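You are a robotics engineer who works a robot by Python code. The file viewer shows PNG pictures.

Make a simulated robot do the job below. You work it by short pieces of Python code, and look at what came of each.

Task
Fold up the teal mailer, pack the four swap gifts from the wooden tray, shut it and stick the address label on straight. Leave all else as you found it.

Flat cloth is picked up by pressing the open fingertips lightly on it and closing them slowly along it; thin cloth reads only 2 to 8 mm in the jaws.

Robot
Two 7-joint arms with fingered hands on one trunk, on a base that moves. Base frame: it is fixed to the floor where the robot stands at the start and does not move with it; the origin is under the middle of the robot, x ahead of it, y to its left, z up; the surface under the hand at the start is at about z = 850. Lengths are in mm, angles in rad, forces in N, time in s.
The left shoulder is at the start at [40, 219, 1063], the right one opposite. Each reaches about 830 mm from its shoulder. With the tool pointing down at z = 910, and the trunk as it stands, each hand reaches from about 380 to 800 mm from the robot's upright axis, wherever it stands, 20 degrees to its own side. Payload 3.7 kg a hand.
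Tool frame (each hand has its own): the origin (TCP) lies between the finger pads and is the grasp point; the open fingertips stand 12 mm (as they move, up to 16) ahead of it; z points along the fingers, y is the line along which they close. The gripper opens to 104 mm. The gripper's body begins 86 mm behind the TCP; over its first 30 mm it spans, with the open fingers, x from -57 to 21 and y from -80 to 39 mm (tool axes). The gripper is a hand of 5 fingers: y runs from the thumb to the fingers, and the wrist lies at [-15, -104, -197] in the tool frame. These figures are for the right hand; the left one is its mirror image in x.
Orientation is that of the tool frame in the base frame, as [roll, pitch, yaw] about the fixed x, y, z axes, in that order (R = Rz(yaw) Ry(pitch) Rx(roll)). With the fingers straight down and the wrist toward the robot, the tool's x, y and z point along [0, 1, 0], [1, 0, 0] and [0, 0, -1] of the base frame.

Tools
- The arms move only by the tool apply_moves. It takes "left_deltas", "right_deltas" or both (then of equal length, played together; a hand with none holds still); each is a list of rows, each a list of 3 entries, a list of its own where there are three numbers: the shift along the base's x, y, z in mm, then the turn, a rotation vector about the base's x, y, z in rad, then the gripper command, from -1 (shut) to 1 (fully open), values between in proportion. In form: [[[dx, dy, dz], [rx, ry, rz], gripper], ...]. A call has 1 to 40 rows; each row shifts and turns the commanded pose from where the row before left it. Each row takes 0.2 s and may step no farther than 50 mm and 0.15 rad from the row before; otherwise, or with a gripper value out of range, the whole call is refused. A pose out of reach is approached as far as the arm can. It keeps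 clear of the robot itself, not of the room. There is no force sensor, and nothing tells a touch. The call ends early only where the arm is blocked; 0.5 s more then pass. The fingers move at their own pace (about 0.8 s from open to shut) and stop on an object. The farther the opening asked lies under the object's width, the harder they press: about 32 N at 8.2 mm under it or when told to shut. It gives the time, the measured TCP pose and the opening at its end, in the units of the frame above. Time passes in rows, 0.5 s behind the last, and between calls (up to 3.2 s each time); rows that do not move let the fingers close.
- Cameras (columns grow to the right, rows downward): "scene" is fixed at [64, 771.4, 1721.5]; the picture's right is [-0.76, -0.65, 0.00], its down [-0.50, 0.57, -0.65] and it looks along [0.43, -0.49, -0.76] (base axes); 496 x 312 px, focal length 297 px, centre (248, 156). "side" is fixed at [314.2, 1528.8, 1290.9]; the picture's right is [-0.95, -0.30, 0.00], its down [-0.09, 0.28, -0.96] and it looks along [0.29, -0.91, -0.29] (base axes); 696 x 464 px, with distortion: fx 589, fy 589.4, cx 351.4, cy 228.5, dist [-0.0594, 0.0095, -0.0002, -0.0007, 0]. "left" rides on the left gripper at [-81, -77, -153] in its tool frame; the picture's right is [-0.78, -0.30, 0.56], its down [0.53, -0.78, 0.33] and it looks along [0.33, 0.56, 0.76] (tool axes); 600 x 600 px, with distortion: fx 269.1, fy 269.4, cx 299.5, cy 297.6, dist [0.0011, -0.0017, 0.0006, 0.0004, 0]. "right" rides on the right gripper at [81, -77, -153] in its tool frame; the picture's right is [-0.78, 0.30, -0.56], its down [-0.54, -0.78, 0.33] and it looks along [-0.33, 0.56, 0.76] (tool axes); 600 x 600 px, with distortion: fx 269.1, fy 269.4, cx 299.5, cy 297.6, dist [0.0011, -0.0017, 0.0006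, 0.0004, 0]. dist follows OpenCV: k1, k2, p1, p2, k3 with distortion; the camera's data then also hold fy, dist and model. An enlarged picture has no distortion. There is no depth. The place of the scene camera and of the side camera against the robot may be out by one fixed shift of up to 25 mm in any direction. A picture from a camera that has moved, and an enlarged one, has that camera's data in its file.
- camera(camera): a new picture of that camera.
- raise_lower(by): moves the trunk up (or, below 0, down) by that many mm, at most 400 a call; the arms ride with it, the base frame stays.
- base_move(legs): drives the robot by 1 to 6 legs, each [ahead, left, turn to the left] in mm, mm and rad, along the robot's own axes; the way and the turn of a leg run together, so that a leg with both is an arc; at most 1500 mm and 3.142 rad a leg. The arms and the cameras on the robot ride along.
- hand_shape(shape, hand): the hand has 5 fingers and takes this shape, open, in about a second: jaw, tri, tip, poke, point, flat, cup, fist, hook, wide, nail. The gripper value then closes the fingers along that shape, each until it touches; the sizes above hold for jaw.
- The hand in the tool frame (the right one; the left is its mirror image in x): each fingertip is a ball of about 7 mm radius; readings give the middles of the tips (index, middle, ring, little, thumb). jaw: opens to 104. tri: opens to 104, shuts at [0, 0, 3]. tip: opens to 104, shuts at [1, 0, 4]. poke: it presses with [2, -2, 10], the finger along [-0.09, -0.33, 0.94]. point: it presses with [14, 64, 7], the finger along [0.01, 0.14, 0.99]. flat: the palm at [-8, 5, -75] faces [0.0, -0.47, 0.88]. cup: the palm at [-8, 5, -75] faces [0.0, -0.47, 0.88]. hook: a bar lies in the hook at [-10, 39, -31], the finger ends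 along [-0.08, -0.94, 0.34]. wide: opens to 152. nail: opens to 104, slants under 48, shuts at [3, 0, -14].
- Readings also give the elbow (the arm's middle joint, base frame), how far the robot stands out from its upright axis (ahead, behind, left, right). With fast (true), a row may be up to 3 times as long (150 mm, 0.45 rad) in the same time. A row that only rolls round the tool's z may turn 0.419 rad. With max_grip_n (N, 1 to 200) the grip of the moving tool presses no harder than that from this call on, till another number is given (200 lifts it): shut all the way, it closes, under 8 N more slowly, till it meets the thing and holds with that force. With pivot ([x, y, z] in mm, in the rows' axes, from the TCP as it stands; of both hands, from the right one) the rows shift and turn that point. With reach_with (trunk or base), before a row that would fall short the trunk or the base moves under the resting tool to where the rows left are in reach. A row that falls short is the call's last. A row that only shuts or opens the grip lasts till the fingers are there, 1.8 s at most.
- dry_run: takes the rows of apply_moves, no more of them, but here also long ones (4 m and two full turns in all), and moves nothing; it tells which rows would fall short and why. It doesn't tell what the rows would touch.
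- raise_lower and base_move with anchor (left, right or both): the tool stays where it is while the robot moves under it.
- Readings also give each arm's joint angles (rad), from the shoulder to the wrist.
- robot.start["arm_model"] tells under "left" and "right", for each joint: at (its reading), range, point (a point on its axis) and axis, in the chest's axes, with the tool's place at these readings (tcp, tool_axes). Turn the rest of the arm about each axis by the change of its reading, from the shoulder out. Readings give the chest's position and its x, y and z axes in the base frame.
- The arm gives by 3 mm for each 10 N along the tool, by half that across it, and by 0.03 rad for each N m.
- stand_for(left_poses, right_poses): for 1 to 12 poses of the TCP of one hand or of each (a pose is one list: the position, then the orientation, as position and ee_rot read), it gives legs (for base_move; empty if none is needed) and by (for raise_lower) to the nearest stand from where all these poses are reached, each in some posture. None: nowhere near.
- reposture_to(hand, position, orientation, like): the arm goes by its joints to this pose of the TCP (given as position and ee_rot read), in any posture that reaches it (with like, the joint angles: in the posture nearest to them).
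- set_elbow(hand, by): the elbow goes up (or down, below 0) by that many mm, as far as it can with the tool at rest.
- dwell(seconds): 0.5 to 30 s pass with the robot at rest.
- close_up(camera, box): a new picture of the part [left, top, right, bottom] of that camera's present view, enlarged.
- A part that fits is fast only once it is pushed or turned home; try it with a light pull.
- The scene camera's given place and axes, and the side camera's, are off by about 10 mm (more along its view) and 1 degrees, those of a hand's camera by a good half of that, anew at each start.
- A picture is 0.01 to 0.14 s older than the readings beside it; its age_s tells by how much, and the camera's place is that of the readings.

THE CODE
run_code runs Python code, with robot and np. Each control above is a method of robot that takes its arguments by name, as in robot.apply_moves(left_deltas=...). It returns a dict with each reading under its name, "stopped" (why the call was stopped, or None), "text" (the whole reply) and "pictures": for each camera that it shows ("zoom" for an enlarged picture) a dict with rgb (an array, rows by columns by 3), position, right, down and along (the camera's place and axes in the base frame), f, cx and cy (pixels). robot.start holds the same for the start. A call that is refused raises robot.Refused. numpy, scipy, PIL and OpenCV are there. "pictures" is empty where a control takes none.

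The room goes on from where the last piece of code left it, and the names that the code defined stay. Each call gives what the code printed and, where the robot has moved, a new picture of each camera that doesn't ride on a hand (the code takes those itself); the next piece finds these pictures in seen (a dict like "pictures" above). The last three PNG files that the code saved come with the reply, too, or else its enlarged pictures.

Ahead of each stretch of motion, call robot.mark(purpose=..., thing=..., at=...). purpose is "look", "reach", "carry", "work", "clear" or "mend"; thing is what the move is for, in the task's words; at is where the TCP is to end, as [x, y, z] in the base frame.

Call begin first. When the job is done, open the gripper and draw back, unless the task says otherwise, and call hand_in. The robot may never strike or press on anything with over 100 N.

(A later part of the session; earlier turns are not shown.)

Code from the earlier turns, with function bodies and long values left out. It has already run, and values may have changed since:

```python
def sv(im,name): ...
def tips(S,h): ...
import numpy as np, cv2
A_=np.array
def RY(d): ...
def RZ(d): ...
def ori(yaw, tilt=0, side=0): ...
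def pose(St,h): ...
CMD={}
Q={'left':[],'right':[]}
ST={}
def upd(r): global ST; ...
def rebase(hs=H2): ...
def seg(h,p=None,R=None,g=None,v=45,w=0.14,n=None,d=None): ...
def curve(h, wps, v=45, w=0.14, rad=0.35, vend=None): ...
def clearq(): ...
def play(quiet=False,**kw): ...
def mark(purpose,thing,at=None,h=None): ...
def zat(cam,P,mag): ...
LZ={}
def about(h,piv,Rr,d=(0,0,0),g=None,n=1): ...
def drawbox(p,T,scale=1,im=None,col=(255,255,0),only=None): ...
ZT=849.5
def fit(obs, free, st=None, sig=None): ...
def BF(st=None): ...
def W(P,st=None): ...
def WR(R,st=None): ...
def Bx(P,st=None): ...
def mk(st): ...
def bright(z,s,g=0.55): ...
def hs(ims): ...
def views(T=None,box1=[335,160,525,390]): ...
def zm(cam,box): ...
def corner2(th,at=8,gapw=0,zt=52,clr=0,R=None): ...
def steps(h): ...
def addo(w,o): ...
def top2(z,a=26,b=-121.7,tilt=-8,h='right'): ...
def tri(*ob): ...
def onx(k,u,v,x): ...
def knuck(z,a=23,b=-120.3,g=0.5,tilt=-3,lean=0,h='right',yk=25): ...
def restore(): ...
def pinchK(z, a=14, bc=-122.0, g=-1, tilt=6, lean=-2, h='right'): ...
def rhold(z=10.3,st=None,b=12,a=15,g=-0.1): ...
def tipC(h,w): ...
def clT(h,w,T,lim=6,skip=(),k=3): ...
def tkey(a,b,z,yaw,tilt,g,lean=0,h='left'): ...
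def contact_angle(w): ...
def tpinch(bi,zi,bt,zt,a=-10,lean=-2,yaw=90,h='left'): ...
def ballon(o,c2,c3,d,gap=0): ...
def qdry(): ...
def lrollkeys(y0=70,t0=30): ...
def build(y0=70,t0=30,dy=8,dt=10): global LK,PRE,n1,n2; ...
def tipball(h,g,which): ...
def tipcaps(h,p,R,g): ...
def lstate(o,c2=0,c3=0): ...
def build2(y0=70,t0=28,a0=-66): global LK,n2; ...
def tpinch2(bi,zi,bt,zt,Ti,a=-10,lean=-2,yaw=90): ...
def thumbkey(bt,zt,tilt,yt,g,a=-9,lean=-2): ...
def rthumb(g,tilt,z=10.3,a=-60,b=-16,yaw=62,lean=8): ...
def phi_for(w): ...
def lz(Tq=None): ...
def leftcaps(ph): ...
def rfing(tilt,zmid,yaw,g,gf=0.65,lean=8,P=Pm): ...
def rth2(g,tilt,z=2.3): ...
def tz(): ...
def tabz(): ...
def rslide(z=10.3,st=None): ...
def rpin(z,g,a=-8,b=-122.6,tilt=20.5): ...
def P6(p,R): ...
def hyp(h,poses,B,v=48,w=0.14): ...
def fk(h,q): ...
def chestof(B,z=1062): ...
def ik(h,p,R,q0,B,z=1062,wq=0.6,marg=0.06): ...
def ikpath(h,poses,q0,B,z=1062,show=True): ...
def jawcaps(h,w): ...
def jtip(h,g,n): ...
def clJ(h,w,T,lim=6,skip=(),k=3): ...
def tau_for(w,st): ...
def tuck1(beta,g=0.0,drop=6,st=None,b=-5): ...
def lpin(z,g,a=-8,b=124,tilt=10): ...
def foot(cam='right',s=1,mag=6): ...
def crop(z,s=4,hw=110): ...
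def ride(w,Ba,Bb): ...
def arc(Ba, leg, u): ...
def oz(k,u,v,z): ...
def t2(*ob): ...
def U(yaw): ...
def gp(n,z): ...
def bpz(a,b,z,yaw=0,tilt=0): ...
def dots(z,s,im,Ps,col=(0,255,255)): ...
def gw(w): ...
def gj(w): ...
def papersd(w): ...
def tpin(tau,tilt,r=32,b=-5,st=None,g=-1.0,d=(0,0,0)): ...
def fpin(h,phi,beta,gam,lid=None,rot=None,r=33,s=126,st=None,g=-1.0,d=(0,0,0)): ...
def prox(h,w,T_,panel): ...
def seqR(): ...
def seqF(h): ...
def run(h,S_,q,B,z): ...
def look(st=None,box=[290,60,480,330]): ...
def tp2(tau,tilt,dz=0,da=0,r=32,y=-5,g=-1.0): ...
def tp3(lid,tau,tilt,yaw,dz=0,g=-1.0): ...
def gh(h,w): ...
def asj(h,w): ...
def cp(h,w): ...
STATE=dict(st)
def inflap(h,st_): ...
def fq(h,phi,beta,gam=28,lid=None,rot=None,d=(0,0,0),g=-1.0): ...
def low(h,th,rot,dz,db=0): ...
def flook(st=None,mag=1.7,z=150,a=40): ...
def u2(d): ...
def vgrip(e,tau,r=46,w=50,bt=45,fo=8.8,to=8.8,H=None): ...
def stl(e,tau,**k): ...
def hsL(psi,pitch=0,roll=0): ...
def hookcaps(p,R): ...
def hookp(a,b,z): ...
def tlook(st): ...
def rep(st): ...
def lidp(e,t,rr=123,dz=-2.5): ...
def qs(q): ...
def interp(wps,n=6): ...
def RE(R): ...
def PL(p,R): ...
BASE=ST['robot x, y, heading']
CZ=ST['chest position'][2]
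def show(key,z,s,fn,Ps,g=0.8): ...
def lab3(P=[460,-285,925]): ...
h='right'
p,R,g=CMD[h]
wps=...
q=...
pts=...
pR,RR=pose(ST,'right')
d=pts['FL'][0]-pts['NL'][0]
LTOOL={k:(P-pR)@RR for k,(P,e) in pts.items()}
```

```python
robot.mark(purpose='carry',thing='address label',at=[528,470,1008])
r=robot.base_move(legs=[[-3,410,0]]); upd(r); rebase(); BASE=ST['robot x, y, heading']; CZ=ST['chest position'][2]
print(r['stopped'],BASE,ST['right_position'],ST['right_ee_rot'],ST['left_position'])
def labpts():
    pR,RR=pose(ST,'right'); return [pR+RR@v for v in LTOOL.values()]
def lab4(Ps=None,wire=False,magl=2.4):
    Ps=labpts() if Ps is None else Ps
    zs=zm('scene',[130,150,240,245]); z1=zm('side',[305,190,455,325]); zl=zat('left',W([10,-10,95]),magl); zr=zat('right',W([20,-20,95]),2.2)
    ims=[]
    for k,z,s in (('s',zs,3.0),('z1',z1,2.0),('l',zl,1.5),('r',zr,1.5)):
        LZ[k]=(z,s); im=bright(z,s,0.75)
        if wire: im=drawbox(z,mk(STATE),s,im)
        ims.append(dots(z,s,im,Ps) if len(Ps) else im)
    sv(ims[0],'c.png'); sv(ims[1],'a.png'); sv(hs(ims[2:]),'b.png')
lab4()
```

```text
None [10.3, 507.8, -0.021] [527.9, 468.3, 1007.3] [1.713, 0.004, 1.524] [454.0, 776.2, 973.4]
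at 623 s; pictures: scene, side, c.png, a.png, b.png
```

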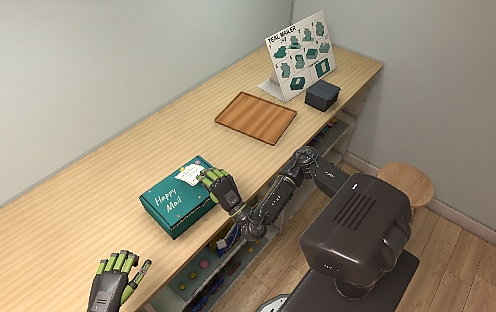

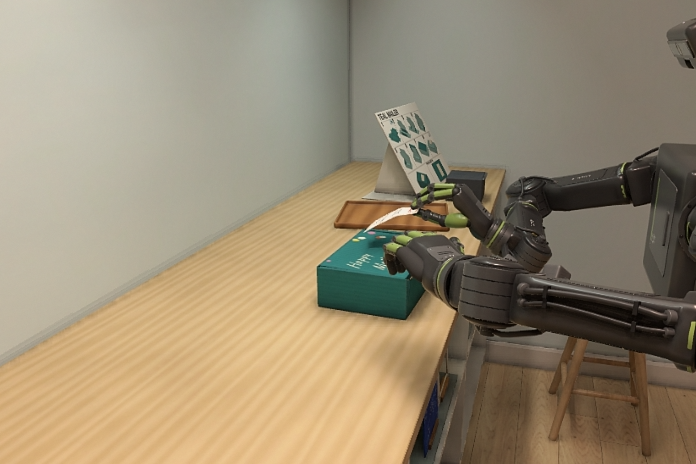

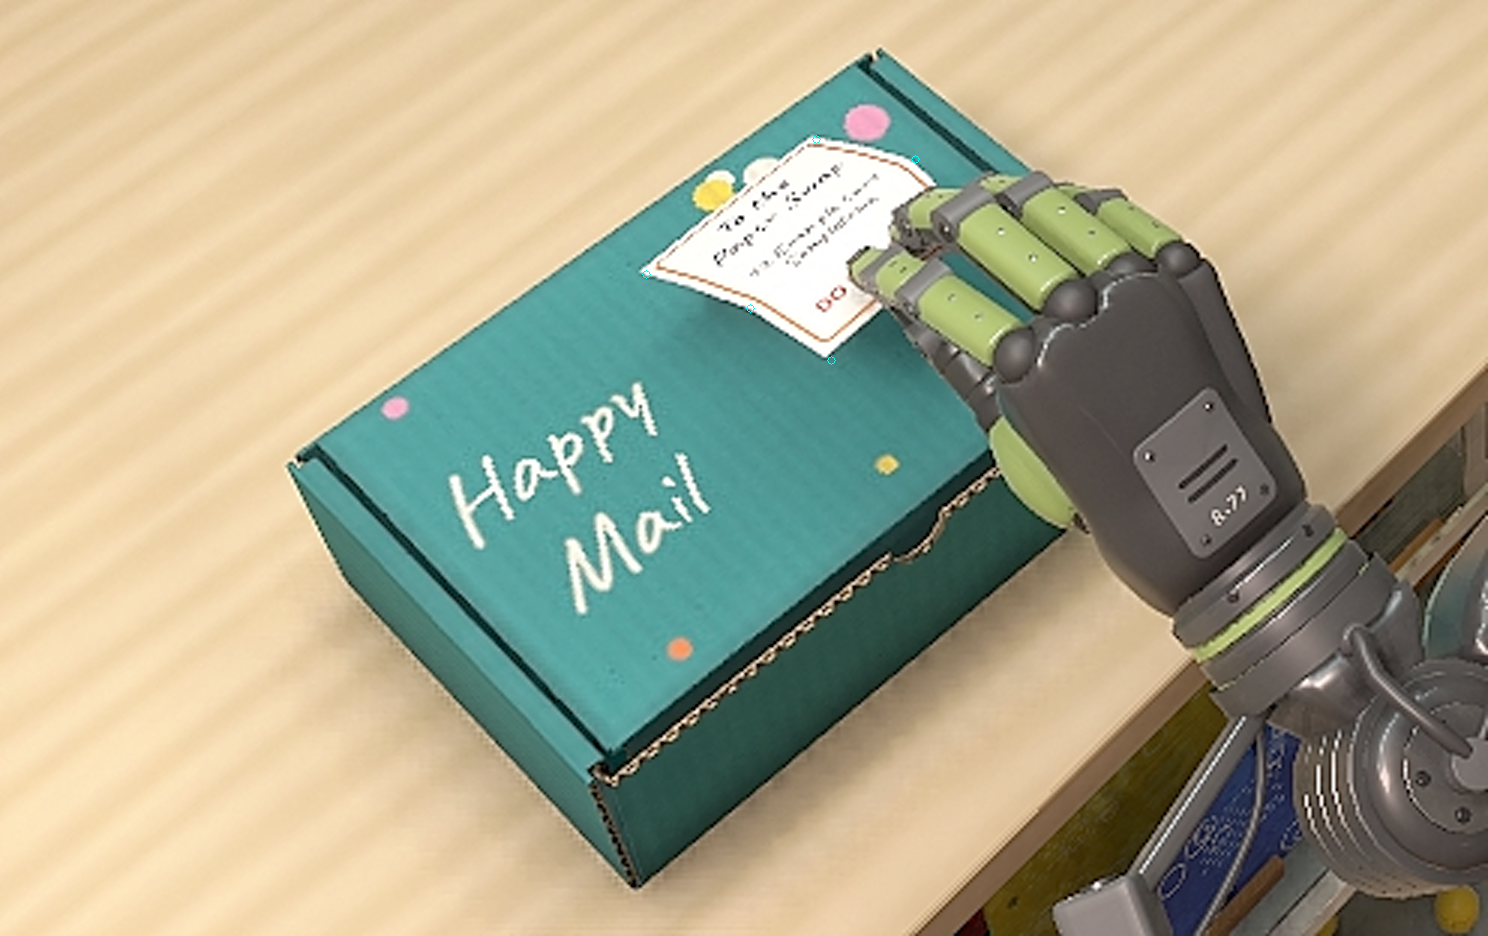

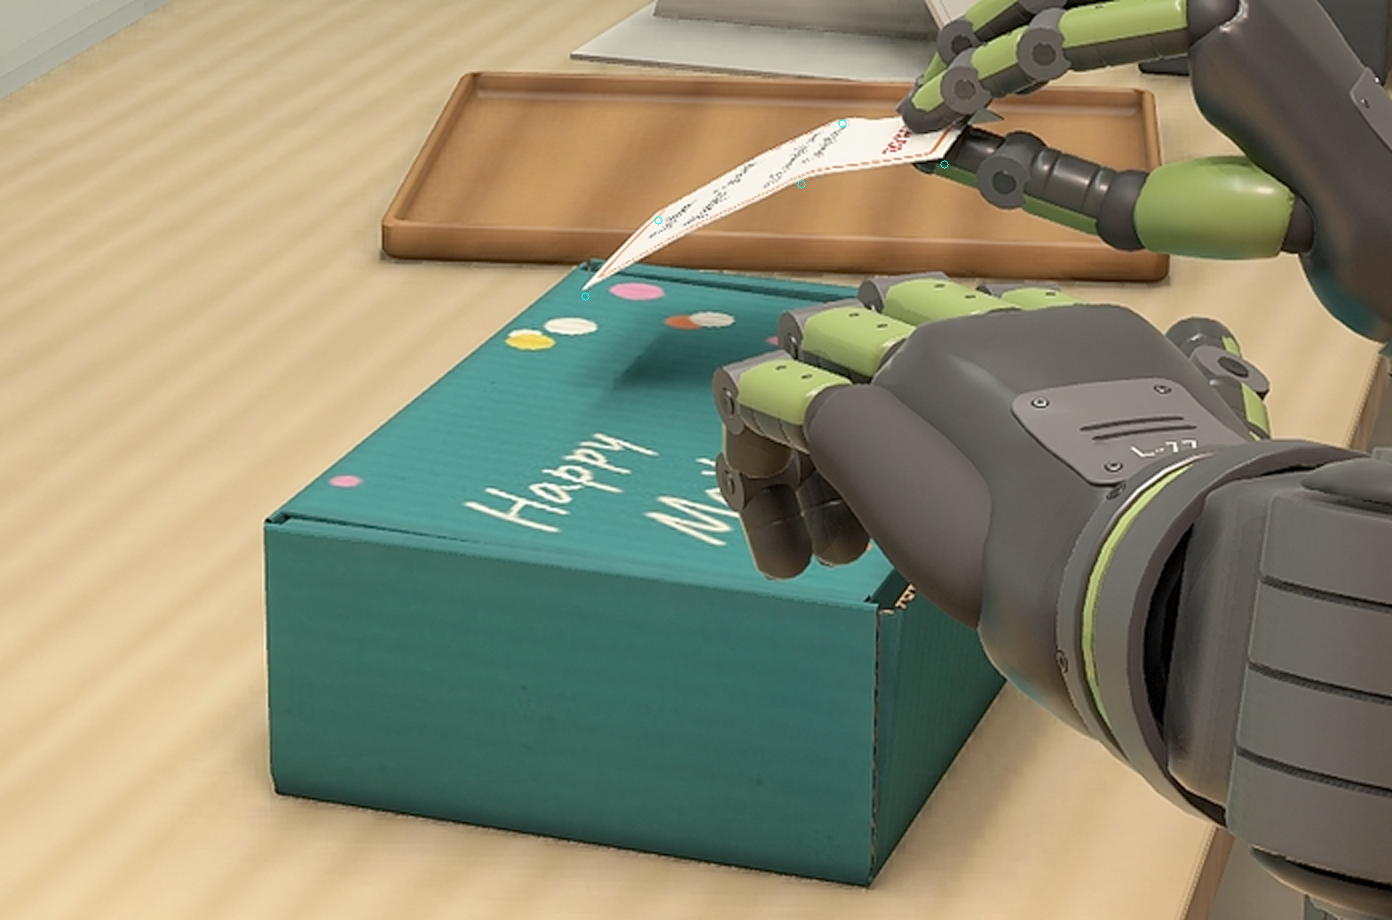

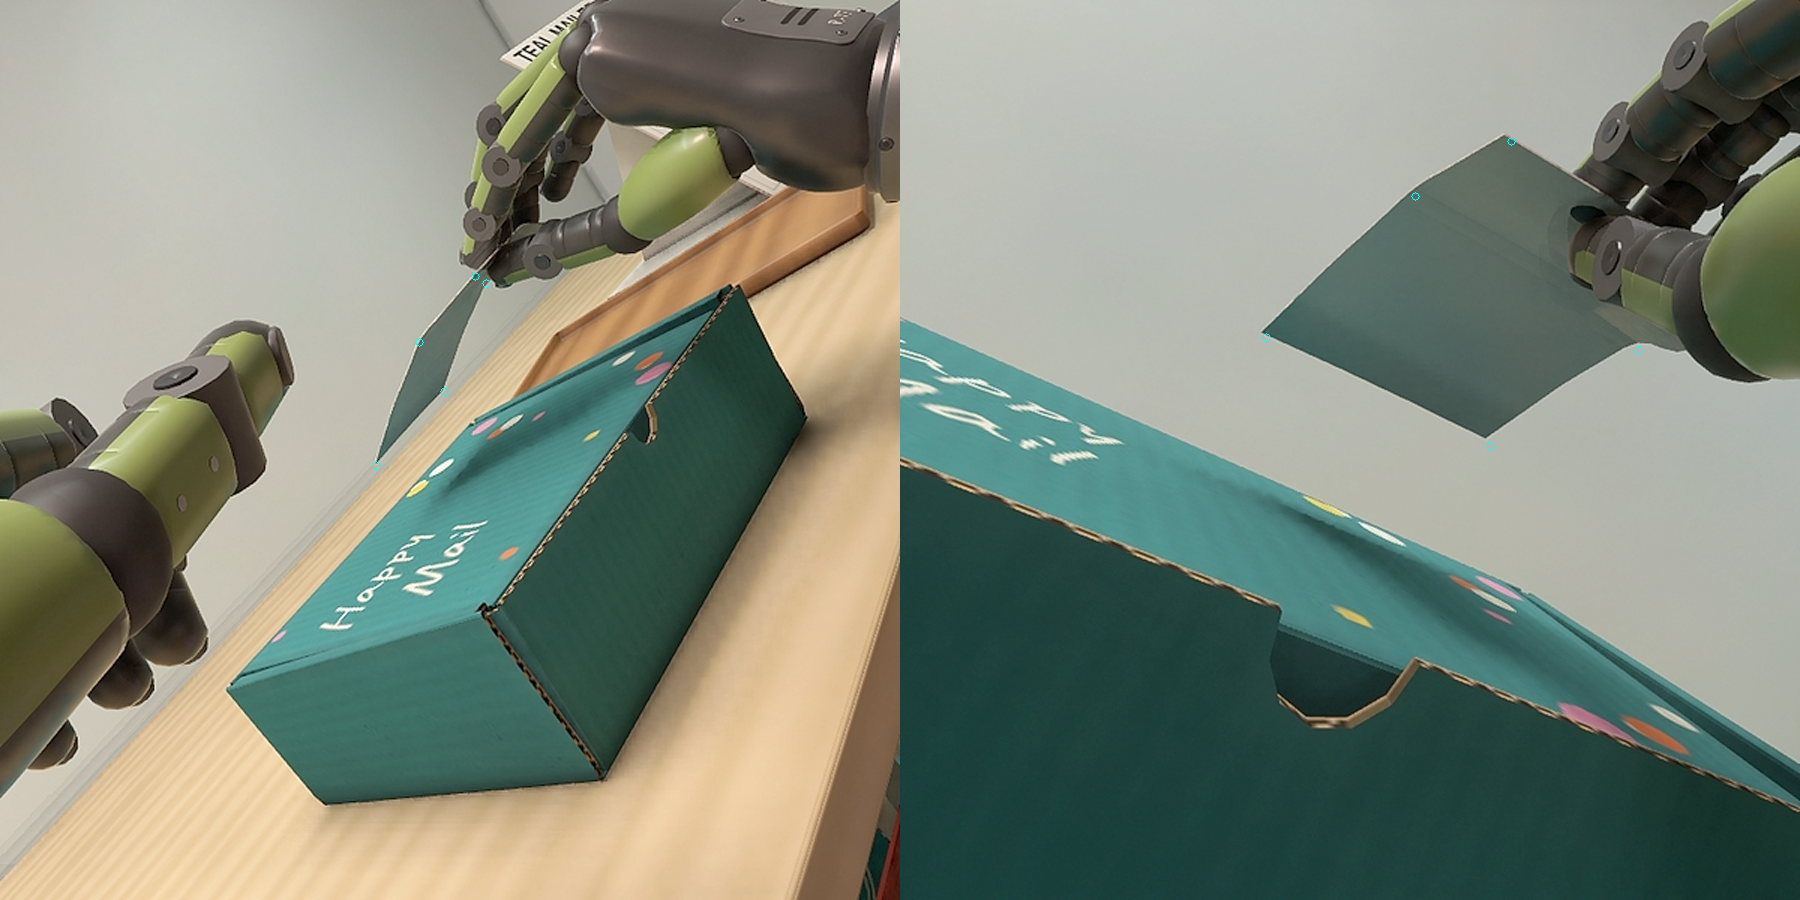

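```python
D={'pinkBL':t2(('s',395,407),('z1',345,481),('l',280,636)),'orangeFL':t2(('s',679,649),('l',508,553)),'yellow':t2(('s',712,195),('z1',530,341),('l',417,489)),'pinkBR':t2(('s',867,122),('z1',636,291),('l',483,427)),'yF':t2(('s',886,464),('l',591,436),('r',452,616))}
for k,(P,e) in D.items(): print(k,P,Bx(P),e)
zl_=927.3
BLc=oz('s',316,445,zl_); BRc=oz('s',858,61,zl_); FLc=oz('s',619,751,925.5); Fm=oz('s',990,445,925.5)
print(Bx(BLc),Bx(BRc),Bx(FLc),Bx(Fm))
def yawb(A,B): d=A-B; return np.degrees(np.arctan2(-d[0],d[1]))
def yawa(A,B): d=A-B; return np.degrees(np.arctan2(d[1],d[0]))
print('back edge',yawb(BLc,BRc),'left edge',yawa(BLc,FLc),'front edge',yawb(FLc,Fm))
print('bottom left edge side cam',yawa(oz('z1',275,793,ZT),oz('z1',869,886,ZT)),'left cam',yawa(oz('l',326,805,ZT),oz('l',603,780,ZT)),yawb(oz('l',603,780,ZT),oz('l',806,418,ZT)))
print(Bx(oz('l',326,805,ZT)),Bx(oz('l',603,780,ZT)),Bx(oz('l',806,418,ZT)))
pts={'FL':t2(('s',640,271),('z1',583,290),('l',375,463),('r',362,333)),'FR':t2(('s',810,136),('z1',655,215),('l',444,386),('r',587,438)),'NL':t2(('s',826,357),('z1',945,157),('r',605,135)),'KL':t2(('s',760,306),('z1',822,173),('l',421,334),('r',520,182))}
for k,(P,e) in pts.items(): print(k,P,Bx(P),e)
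print('far edge',yawb(pts['FL'][0],pts['FR'][0]),'left side',yawa(pts['FL'][0],pts['NL'][0]),yawa(pts['FL'][0],pts['KL'][0]))
print(Bx(A_(ST['right_position'])))
```

```text
pinkBL [666.8 579.4 926.7] [72.9 92.4 77.2] 0.9
orangeFL [526.8 577.1 922.8] [-66.5  79.4  73.3] 0.5
yellow [654.9 450.3 927.1] [ 70.9 -37.2  77.6] 0.8
pinkBR [638.9 391.  926.3] [ 59.5 -97.6  76.8] 0.8
yF [527.7 487.2 923. ] [-58.8 -10.1  73.5] 0.6
[ 78.6 119.9  77.8] [  84.3 -113.3   77.8] [-83.5 114.5  76. ] [-78.5 -38.9  76. ]
back edge -2.9947310613819087 left edge -2.4623990695941522 front edge -2.523831971705719
bottom left edge side cam -3.048495476829185 left cam -3.1708266480829215 -3.138597199676152
[ 76.6 129.7   0. ] [-86.1 126.3   0. ] [ -80.7 -126.1    0. ]
FL [623.  501.8 961.4] [ 35.2  11.7 111.9] 1.2
FR [622.3 425.9 963. ] [ 40.3 -64.  113.5] 2.3
NL [ 521.   504.  1008.7] [-66.7   6.1 159.2] 1.1
KL [ 555.8  502.8 1001.1] [-31.9   7.6 151.6] 1.7
far edge -0.5284045926535158 left side -1.2355997439174387 -0.8525528397327522
[-57.1 -29.  157.8]
at 623 s; pictures: none, as the robot has not moved
```

```python
st=fit([('z1',869,886,'outL',-83,125.7,-1.5),('z1',275,793,'outL',83,125.7,-1.5),('l',326,805,'outL',83,125.7,-1.5),('l',603,780,'outL',-83,125.7,-1.5),('l',806,418,'outR',-83,-125.7,-1.5),('s',636,888,'outL',-83,125.7,-1.5),
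        ('s',316,445,'lid',156.4,114.5,-1.5),('s',858,61,'lid',156.4,-114.5,-1.5),('s',619,751,'lid',315.4,114.5,-1.5),('s',612,779,'front',-156.4,122.6,0)],['x','y','yaw','back','lid','front'],STATE,sig={'back':3,'lid':3})
STATE.update(st); STATE['yaw']=-3.0; STATE['lid']=180+1.6-STATE['back']; T=mk(STATE); print(STATE)
print(Bx(BLc),Bx(BRc),Bx(FLc),[Bx(v[0]) for v in D.values()])
def lidz(a): return 77.7+(a-72)*(77.4-73.4)/135   # lid top, box frame
pR,RR=pose(ST,'right'); E0=(pts['FL'][0]+pts['FR'][0])/2
Et=W([59,-19.5,lidz(59)+7]); dyaw=-3.0-(-0.8)
clearq(); h='right'; about(h,E0,RZ(dyaw),d=Et-E0,n=4)
print(Et-E0,steps(h),Bx(Q[h][-1][0]))
LTOOL={k:(v[0]-pR)@RR for k,v in pts.items()}
mark('carry','address label',h='right'); play()
lab4()
```

```text
{'x': 586.0, 'y': 494.2, 'yaw': -3.1, 'back': 89.2, 'lid': 93.5, 'front': 86.5} res [0.5 1.2 2.6 1.  2.2 1.4 2.3 1.8 0.4 0.2]
{'x': 586.0107613541451, 'y': 494.1671606275862, 'z': 851.0, 'yaw': -3.0, 'tilt': 0, 'roll': 0, 'back': 89.20036692404692, 'lid': 92.39963307595308, 'flR': 89, 'flL': 89, 'front': 86.49926783688136, 'feL': 90, 'feR': 90, 'beR': 90, 'beL': 90, 'outR': 90, 'spR': 93, 'inR': 87, 'outL': 90, 'spL': 85, 'inL': 95, 'tuck': 84}
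[ 82.6 116.7  77.8] [  82.6 -116.6   77.8] [-79.6 115.2  76. ] [array([76.2, 89.3, 77.2]), array([-63.5,  79.7,  73.3]), array([ 71.1, -40.2,  77.6]), array([  58.2, -100.3,   76.8]), array([-57.9, -10. ,  73.5])]
[ 21.3   7.8 -28.4] (np.float64(9.353715099800498), np.float64(0.009599310885968814)) [-35.8 -16.4 129.4]
l at [455.3 778.1 973. ] off [ 1.3  1.9 -0.4] [0.  0.  0.1] w 40.1 q [ 0.7  1.6 -0.7  2.   2.9 -0.6 -1.4] elb [70.9, 1045.3, 1078.3]
r at [550.3 481.5 979.8] off [0.9 1.8 0.9] [-0.2  0.2  0. ] w 0.2 q [ 1.2  0.4 -1.7  1.9 -0.9 -1.7  1.6] elb [327.9, 193.5, 953.0]
t 624.4 stopped None chest [13.2, 509.7, 1062.9]
at 624 s; pictures: scene, side, c.png, a.png, b.png
```

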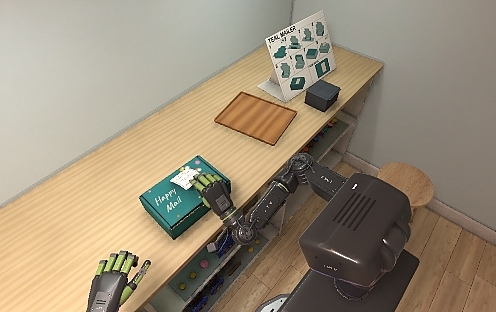

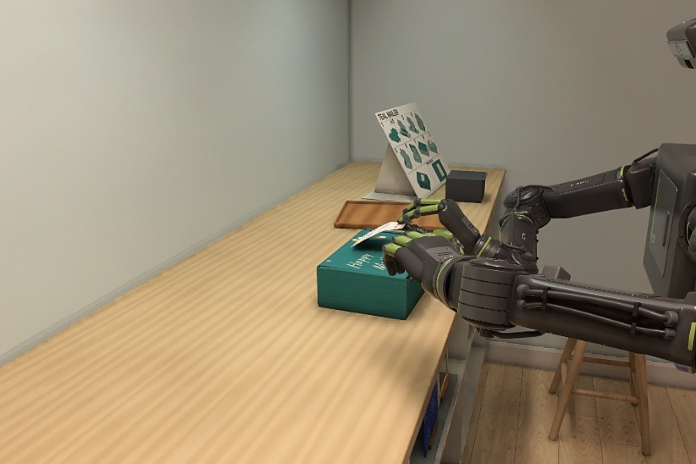

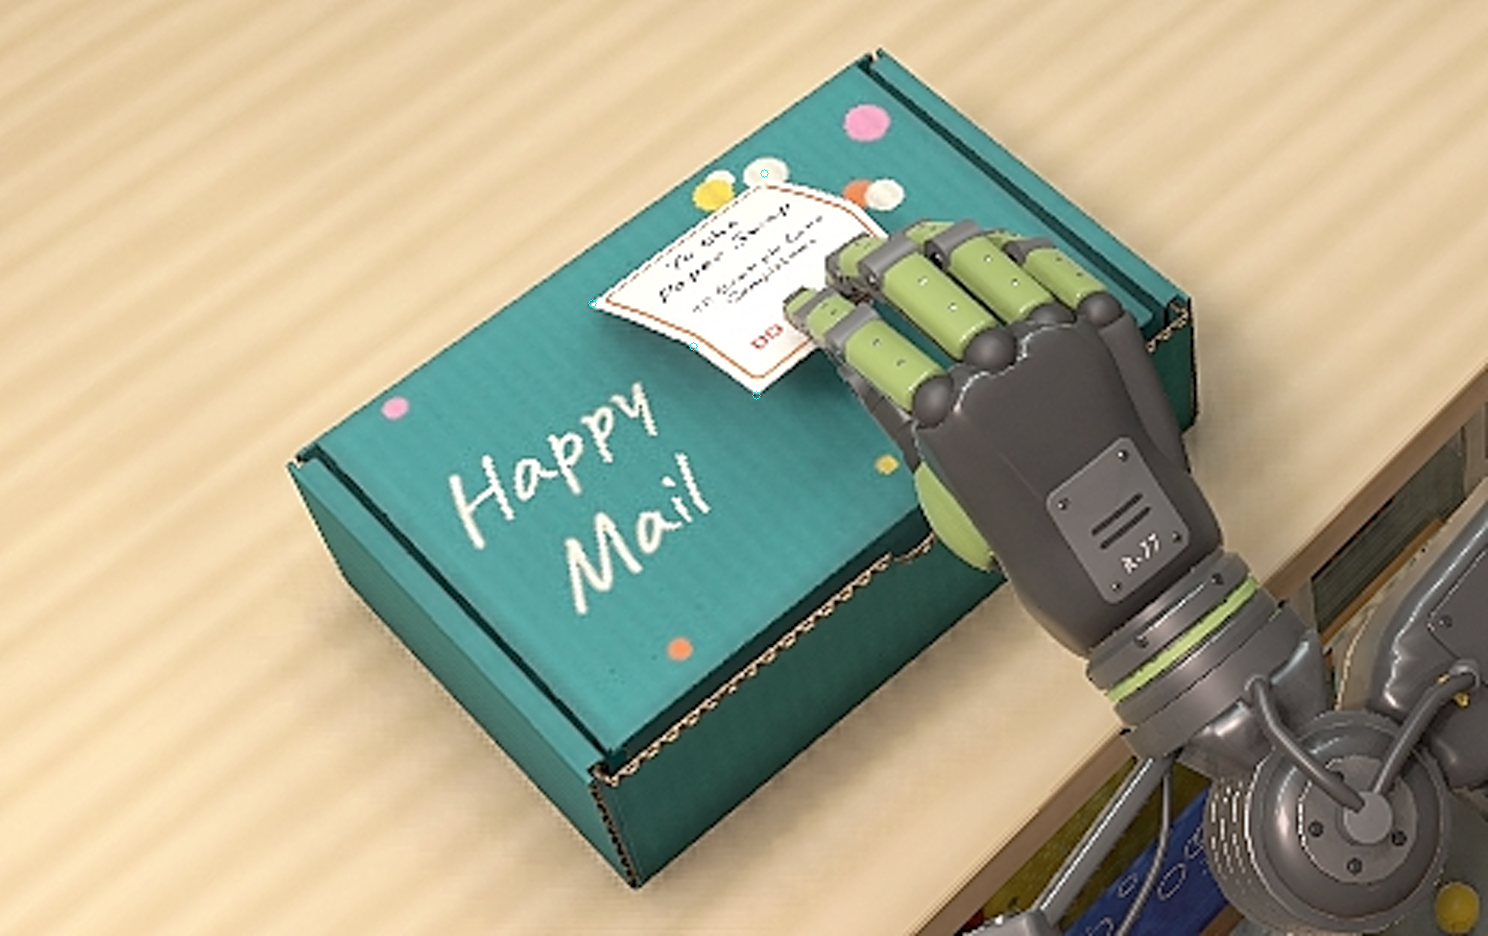

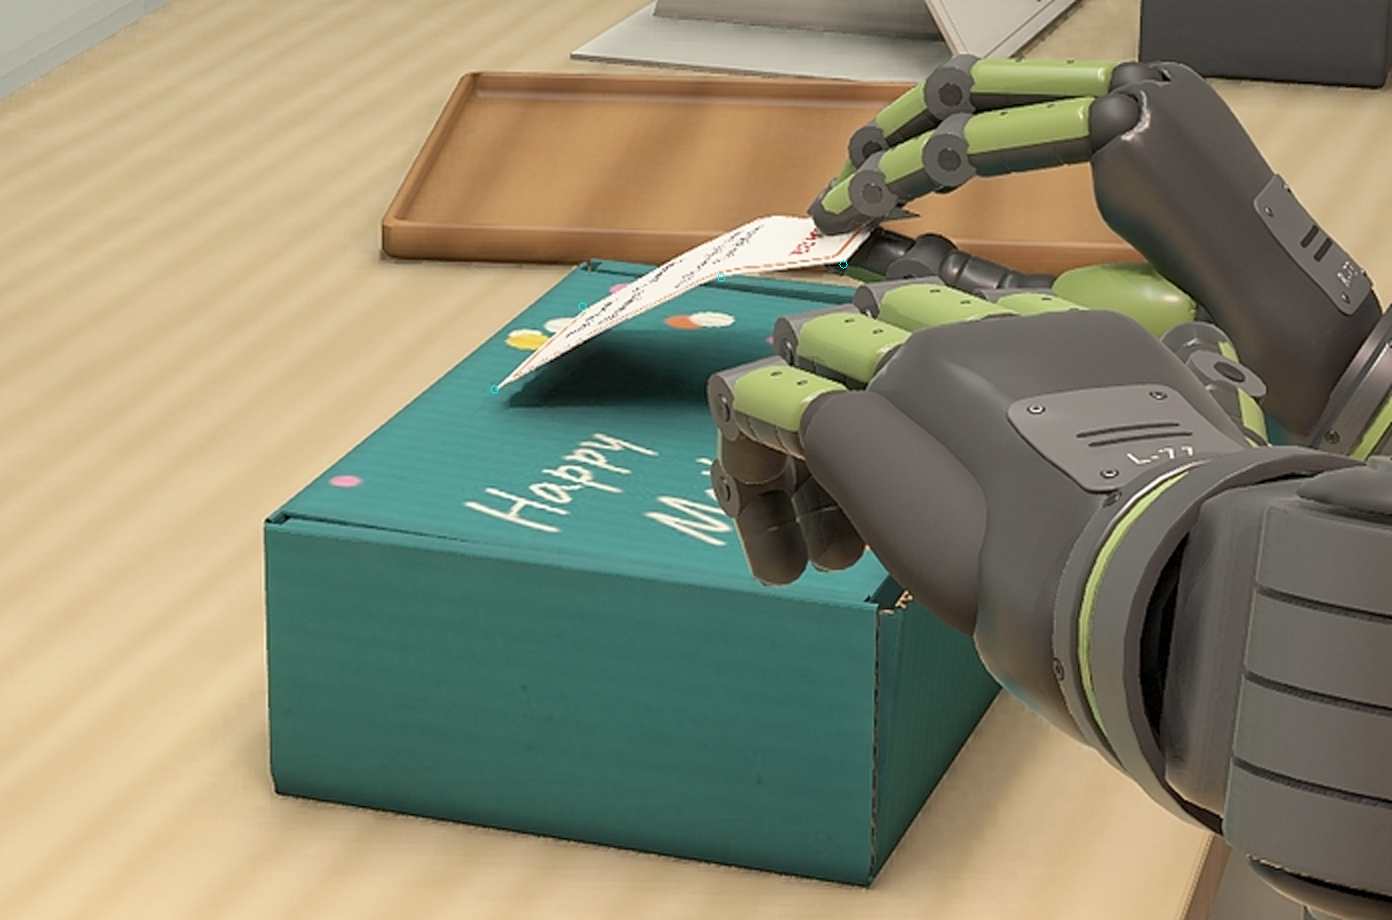

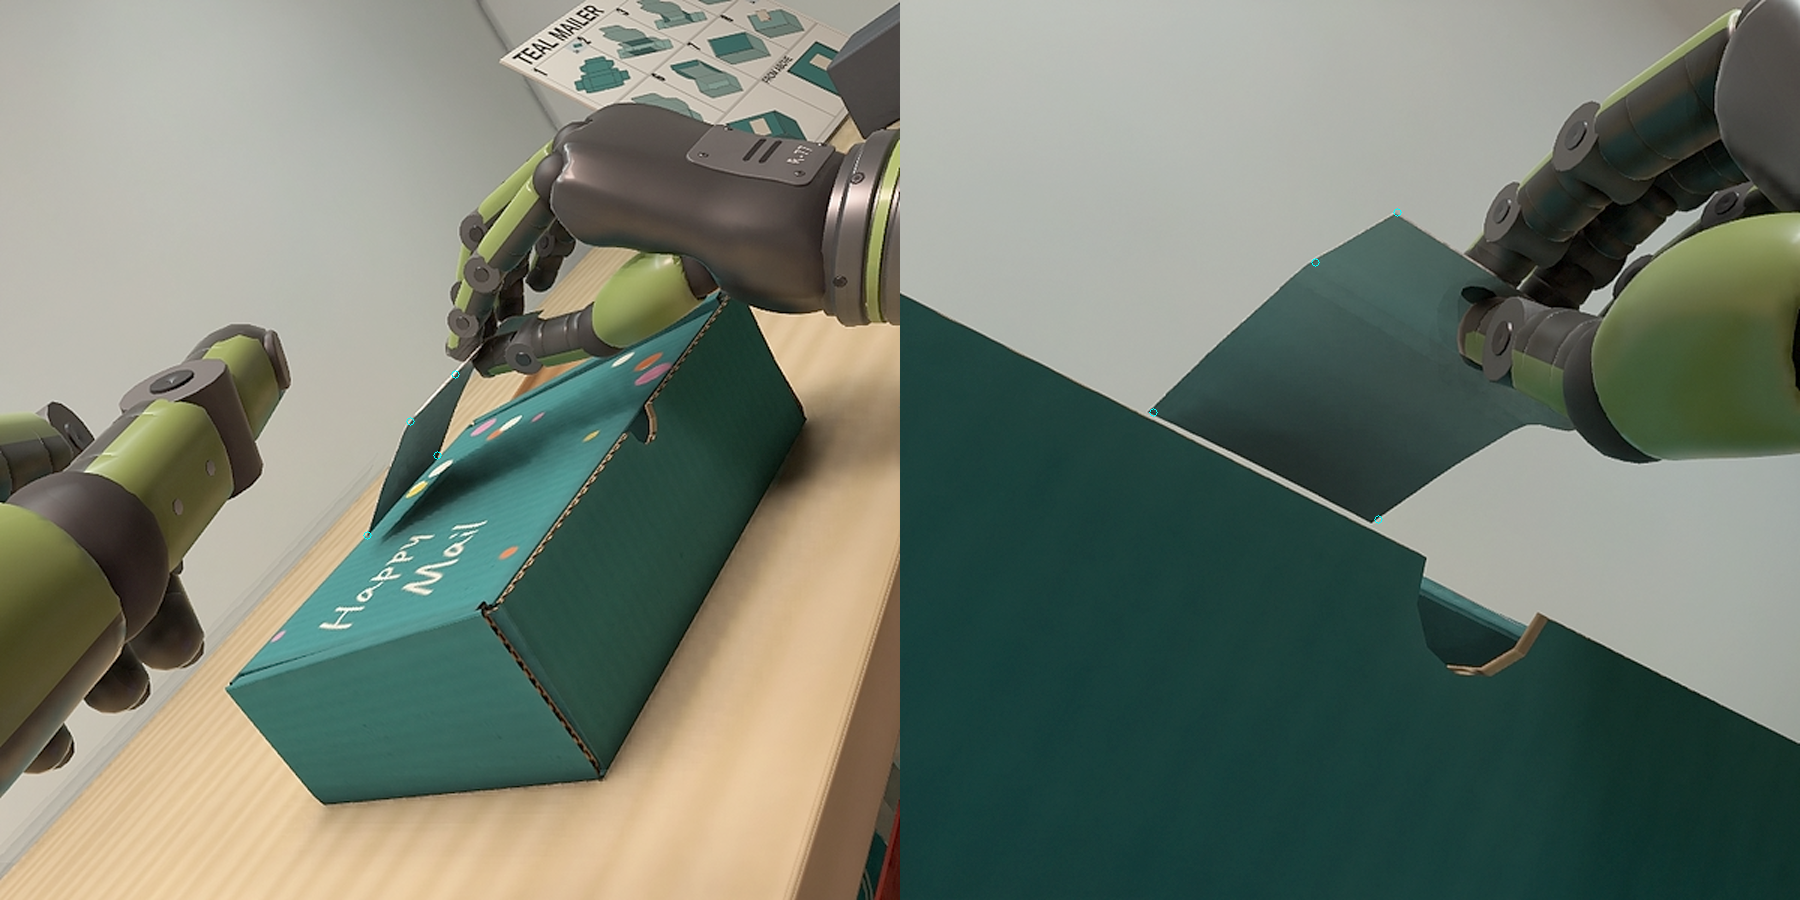

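```python
pts={'FL':t2(('s',592,304),('z1',498,389),('l',370,533),('r',253,412)),'FR':t2(('s',764,177),('l',437,456),('r',474,523)),'NL':t2(('s',757,395),('z1',845,263),('r',497,213))}
for k,(P,e) in pts.items(): print(k,Bx(P),e)
print('far edge',yawb(pts['FL'][0],pts['FR'][0]),'left side',yawa(pts['FL'][0],pts['NL'][0]))
print('scene only',yawb(oz('s',592,304,934),oz('s',764,177,934.7)))
pR,RR=pose(ST,'right'); E0=(pts['FL'][0]+pts['FR'][0])/2; print(Bx(E0),Bx(pR)-Bx(E0))
T=mk(STATE); pc,Rc,g=CMD['right']; off=pR-pc
Eb=A_([58.5,-19.5,lidz(58.5)]); yb=Bx(pR)[1]-Bx(E0)[1]
for t,da,dz in [(82,-94.5,45.5),(77,-97.5,40),(72,-99.5,35),(67,-100.7,30),(62,-101.2,25),(58,-101,22)]:
    p=W(Eb+[da,yb,dz]); R=WR(RY(82-t)@BF()[1].T@Rc)
    print(t,Bx(p),clJ('right',(p,R,-1),T,lim=25,k=4),clJ('right',(p,R,gj(12)),T,lim=25,k=2))
```

```text
FL [58.  20.3 84.1] 0.8
FR [ 59.6 -55.   84.7] 0.6
NL [-42.8  20.8 131.5] 0.4
far edge -1.8255423073298493 left side -3.299682395866076
scene only -2.5050540491681934
[ 58.8 -17.4  84.4] [-93.8   2.8  45.9]
82 [-36.  -16.7 122.8] [(12.1, 'thumbB', 'front'), (12.7, 'thumbD', 'front'), (16.6, 'thumbD', 'lid'), (17.8, 'thumbD', 'tuck')] [(10.1, 'thumbD', 'front'), (11.1, 'thumbB', 'front')]
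77 [-39.  -16.7 117.3] [(11.9, 'thumbD', 'front'), (14.8, 'thumbD', 'lid'), (15.7, 'thumbB', 'front'), (16.3, 'thumbD', 'tuck')] [(8.8, 'thumbD', 'front'), (10.4, 'thumbD', 'lid')]
72 [-41.  -16.7 112.3] [(10.7, 'thumbD', 'front'), (11.7, 'thumbD', 'lid'), (13.7, 'thumb', 'lid'), (14.5, 'thumbD', 'tuck')] [(7.2, 'thumbD', 'front'), (7.4, 'thumbD', 'lid')]
67 [-42.2 -16.7 107.3] [(8.7, 'thumbD', 'lid'), (9.0, 'thumbD', 'front'), (10.7, 'thumb', 'lid'), (12.0, 'thumbD', 'tuck')] [(4.6, 'thumbD', 'lid'), (5.3, 'thumbD', 'front')]
62 [-42.7 -16.7 102.3] [(5.8, 'thumbD', 'lid'), (7.1, 'thumbD', 'front'), (7.8, 'thumb', 'lid'), (9.2, 'thumbD', 'tuck')] [(2.0, 'thumbD', 'lid'), (3.3, 'thumbD', 'front')]
58 [-42.5 -16.7  99.3] [(4.5, 'thumbD', 'lid'), (6.5, 'thumb', 'lid'), (6.6, 'thumbD', 'front'), (8.0, 'thumbD', 'tuck')] [(0.9, 'thumbD', 'lid'), (2.7, 'thumbD', 'front')]
at 624 s; pictures: none, as the robot has not moved
```

```python
clearq(); h='right'; Rb0=RZ(-0.3)@BF()[1].T@Rc; yb=3.2
def layp(t,da,dz): return W(Eb+[da,yb,dz])-off, WR(RY(82-t)@Rb0)
for t,da,dz in [(82,-94,49),(82,-94.3,45),(79.5,-96,42.5),(77,-97.5,40),(74.5,-98.6,37.5),(72,-99.5,35),(69.5,-100.2,32.5),(67,-100.7,30)]:
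    p,R=layp(t,da,dz); seg(h,p,R,None,n=1)
print(steps(h))
mark('carry','address label',h='right'); play()
print(Bx(A_(ST['right_position'])))
TG=[W([58.5,18.5,lidz(58.5)]),W([58.5,-57.5,lidz(58.5)]),W([-55.5,18.5,lidz(-55)]),W([-55.5,-57.5,lidz(-55)])]
lab4(TG)
```

```text
(np.float64(4.407261376383084), np.float64(0.04363323129985825))
l at [455.1 777.9 973.1] off [ 1.1  1.7 -0.3] [0.  0.  0.1] w 40.1 q [ 0.7  1.6 -0.7  2.   2.9 -0.6 -1.4] elb [68.9, 1044.2, 1078.2]
r at [541.1 480.  955. ] off [-1.   1.7 -0.9] [-0.1  0.1 -0.1] w 0.2 q [ 1.2  0.4 -1.6  2.  -0.7 -1.7  1.5] elb [324.0, 188.9, 949.5]
t 626.3 stopped None chest [11.9, 510.1, 1064.3]
[-44.1 -16.5 105.5]
at 626 s; pictures: scene, side, c.png, a.png, b.png
```

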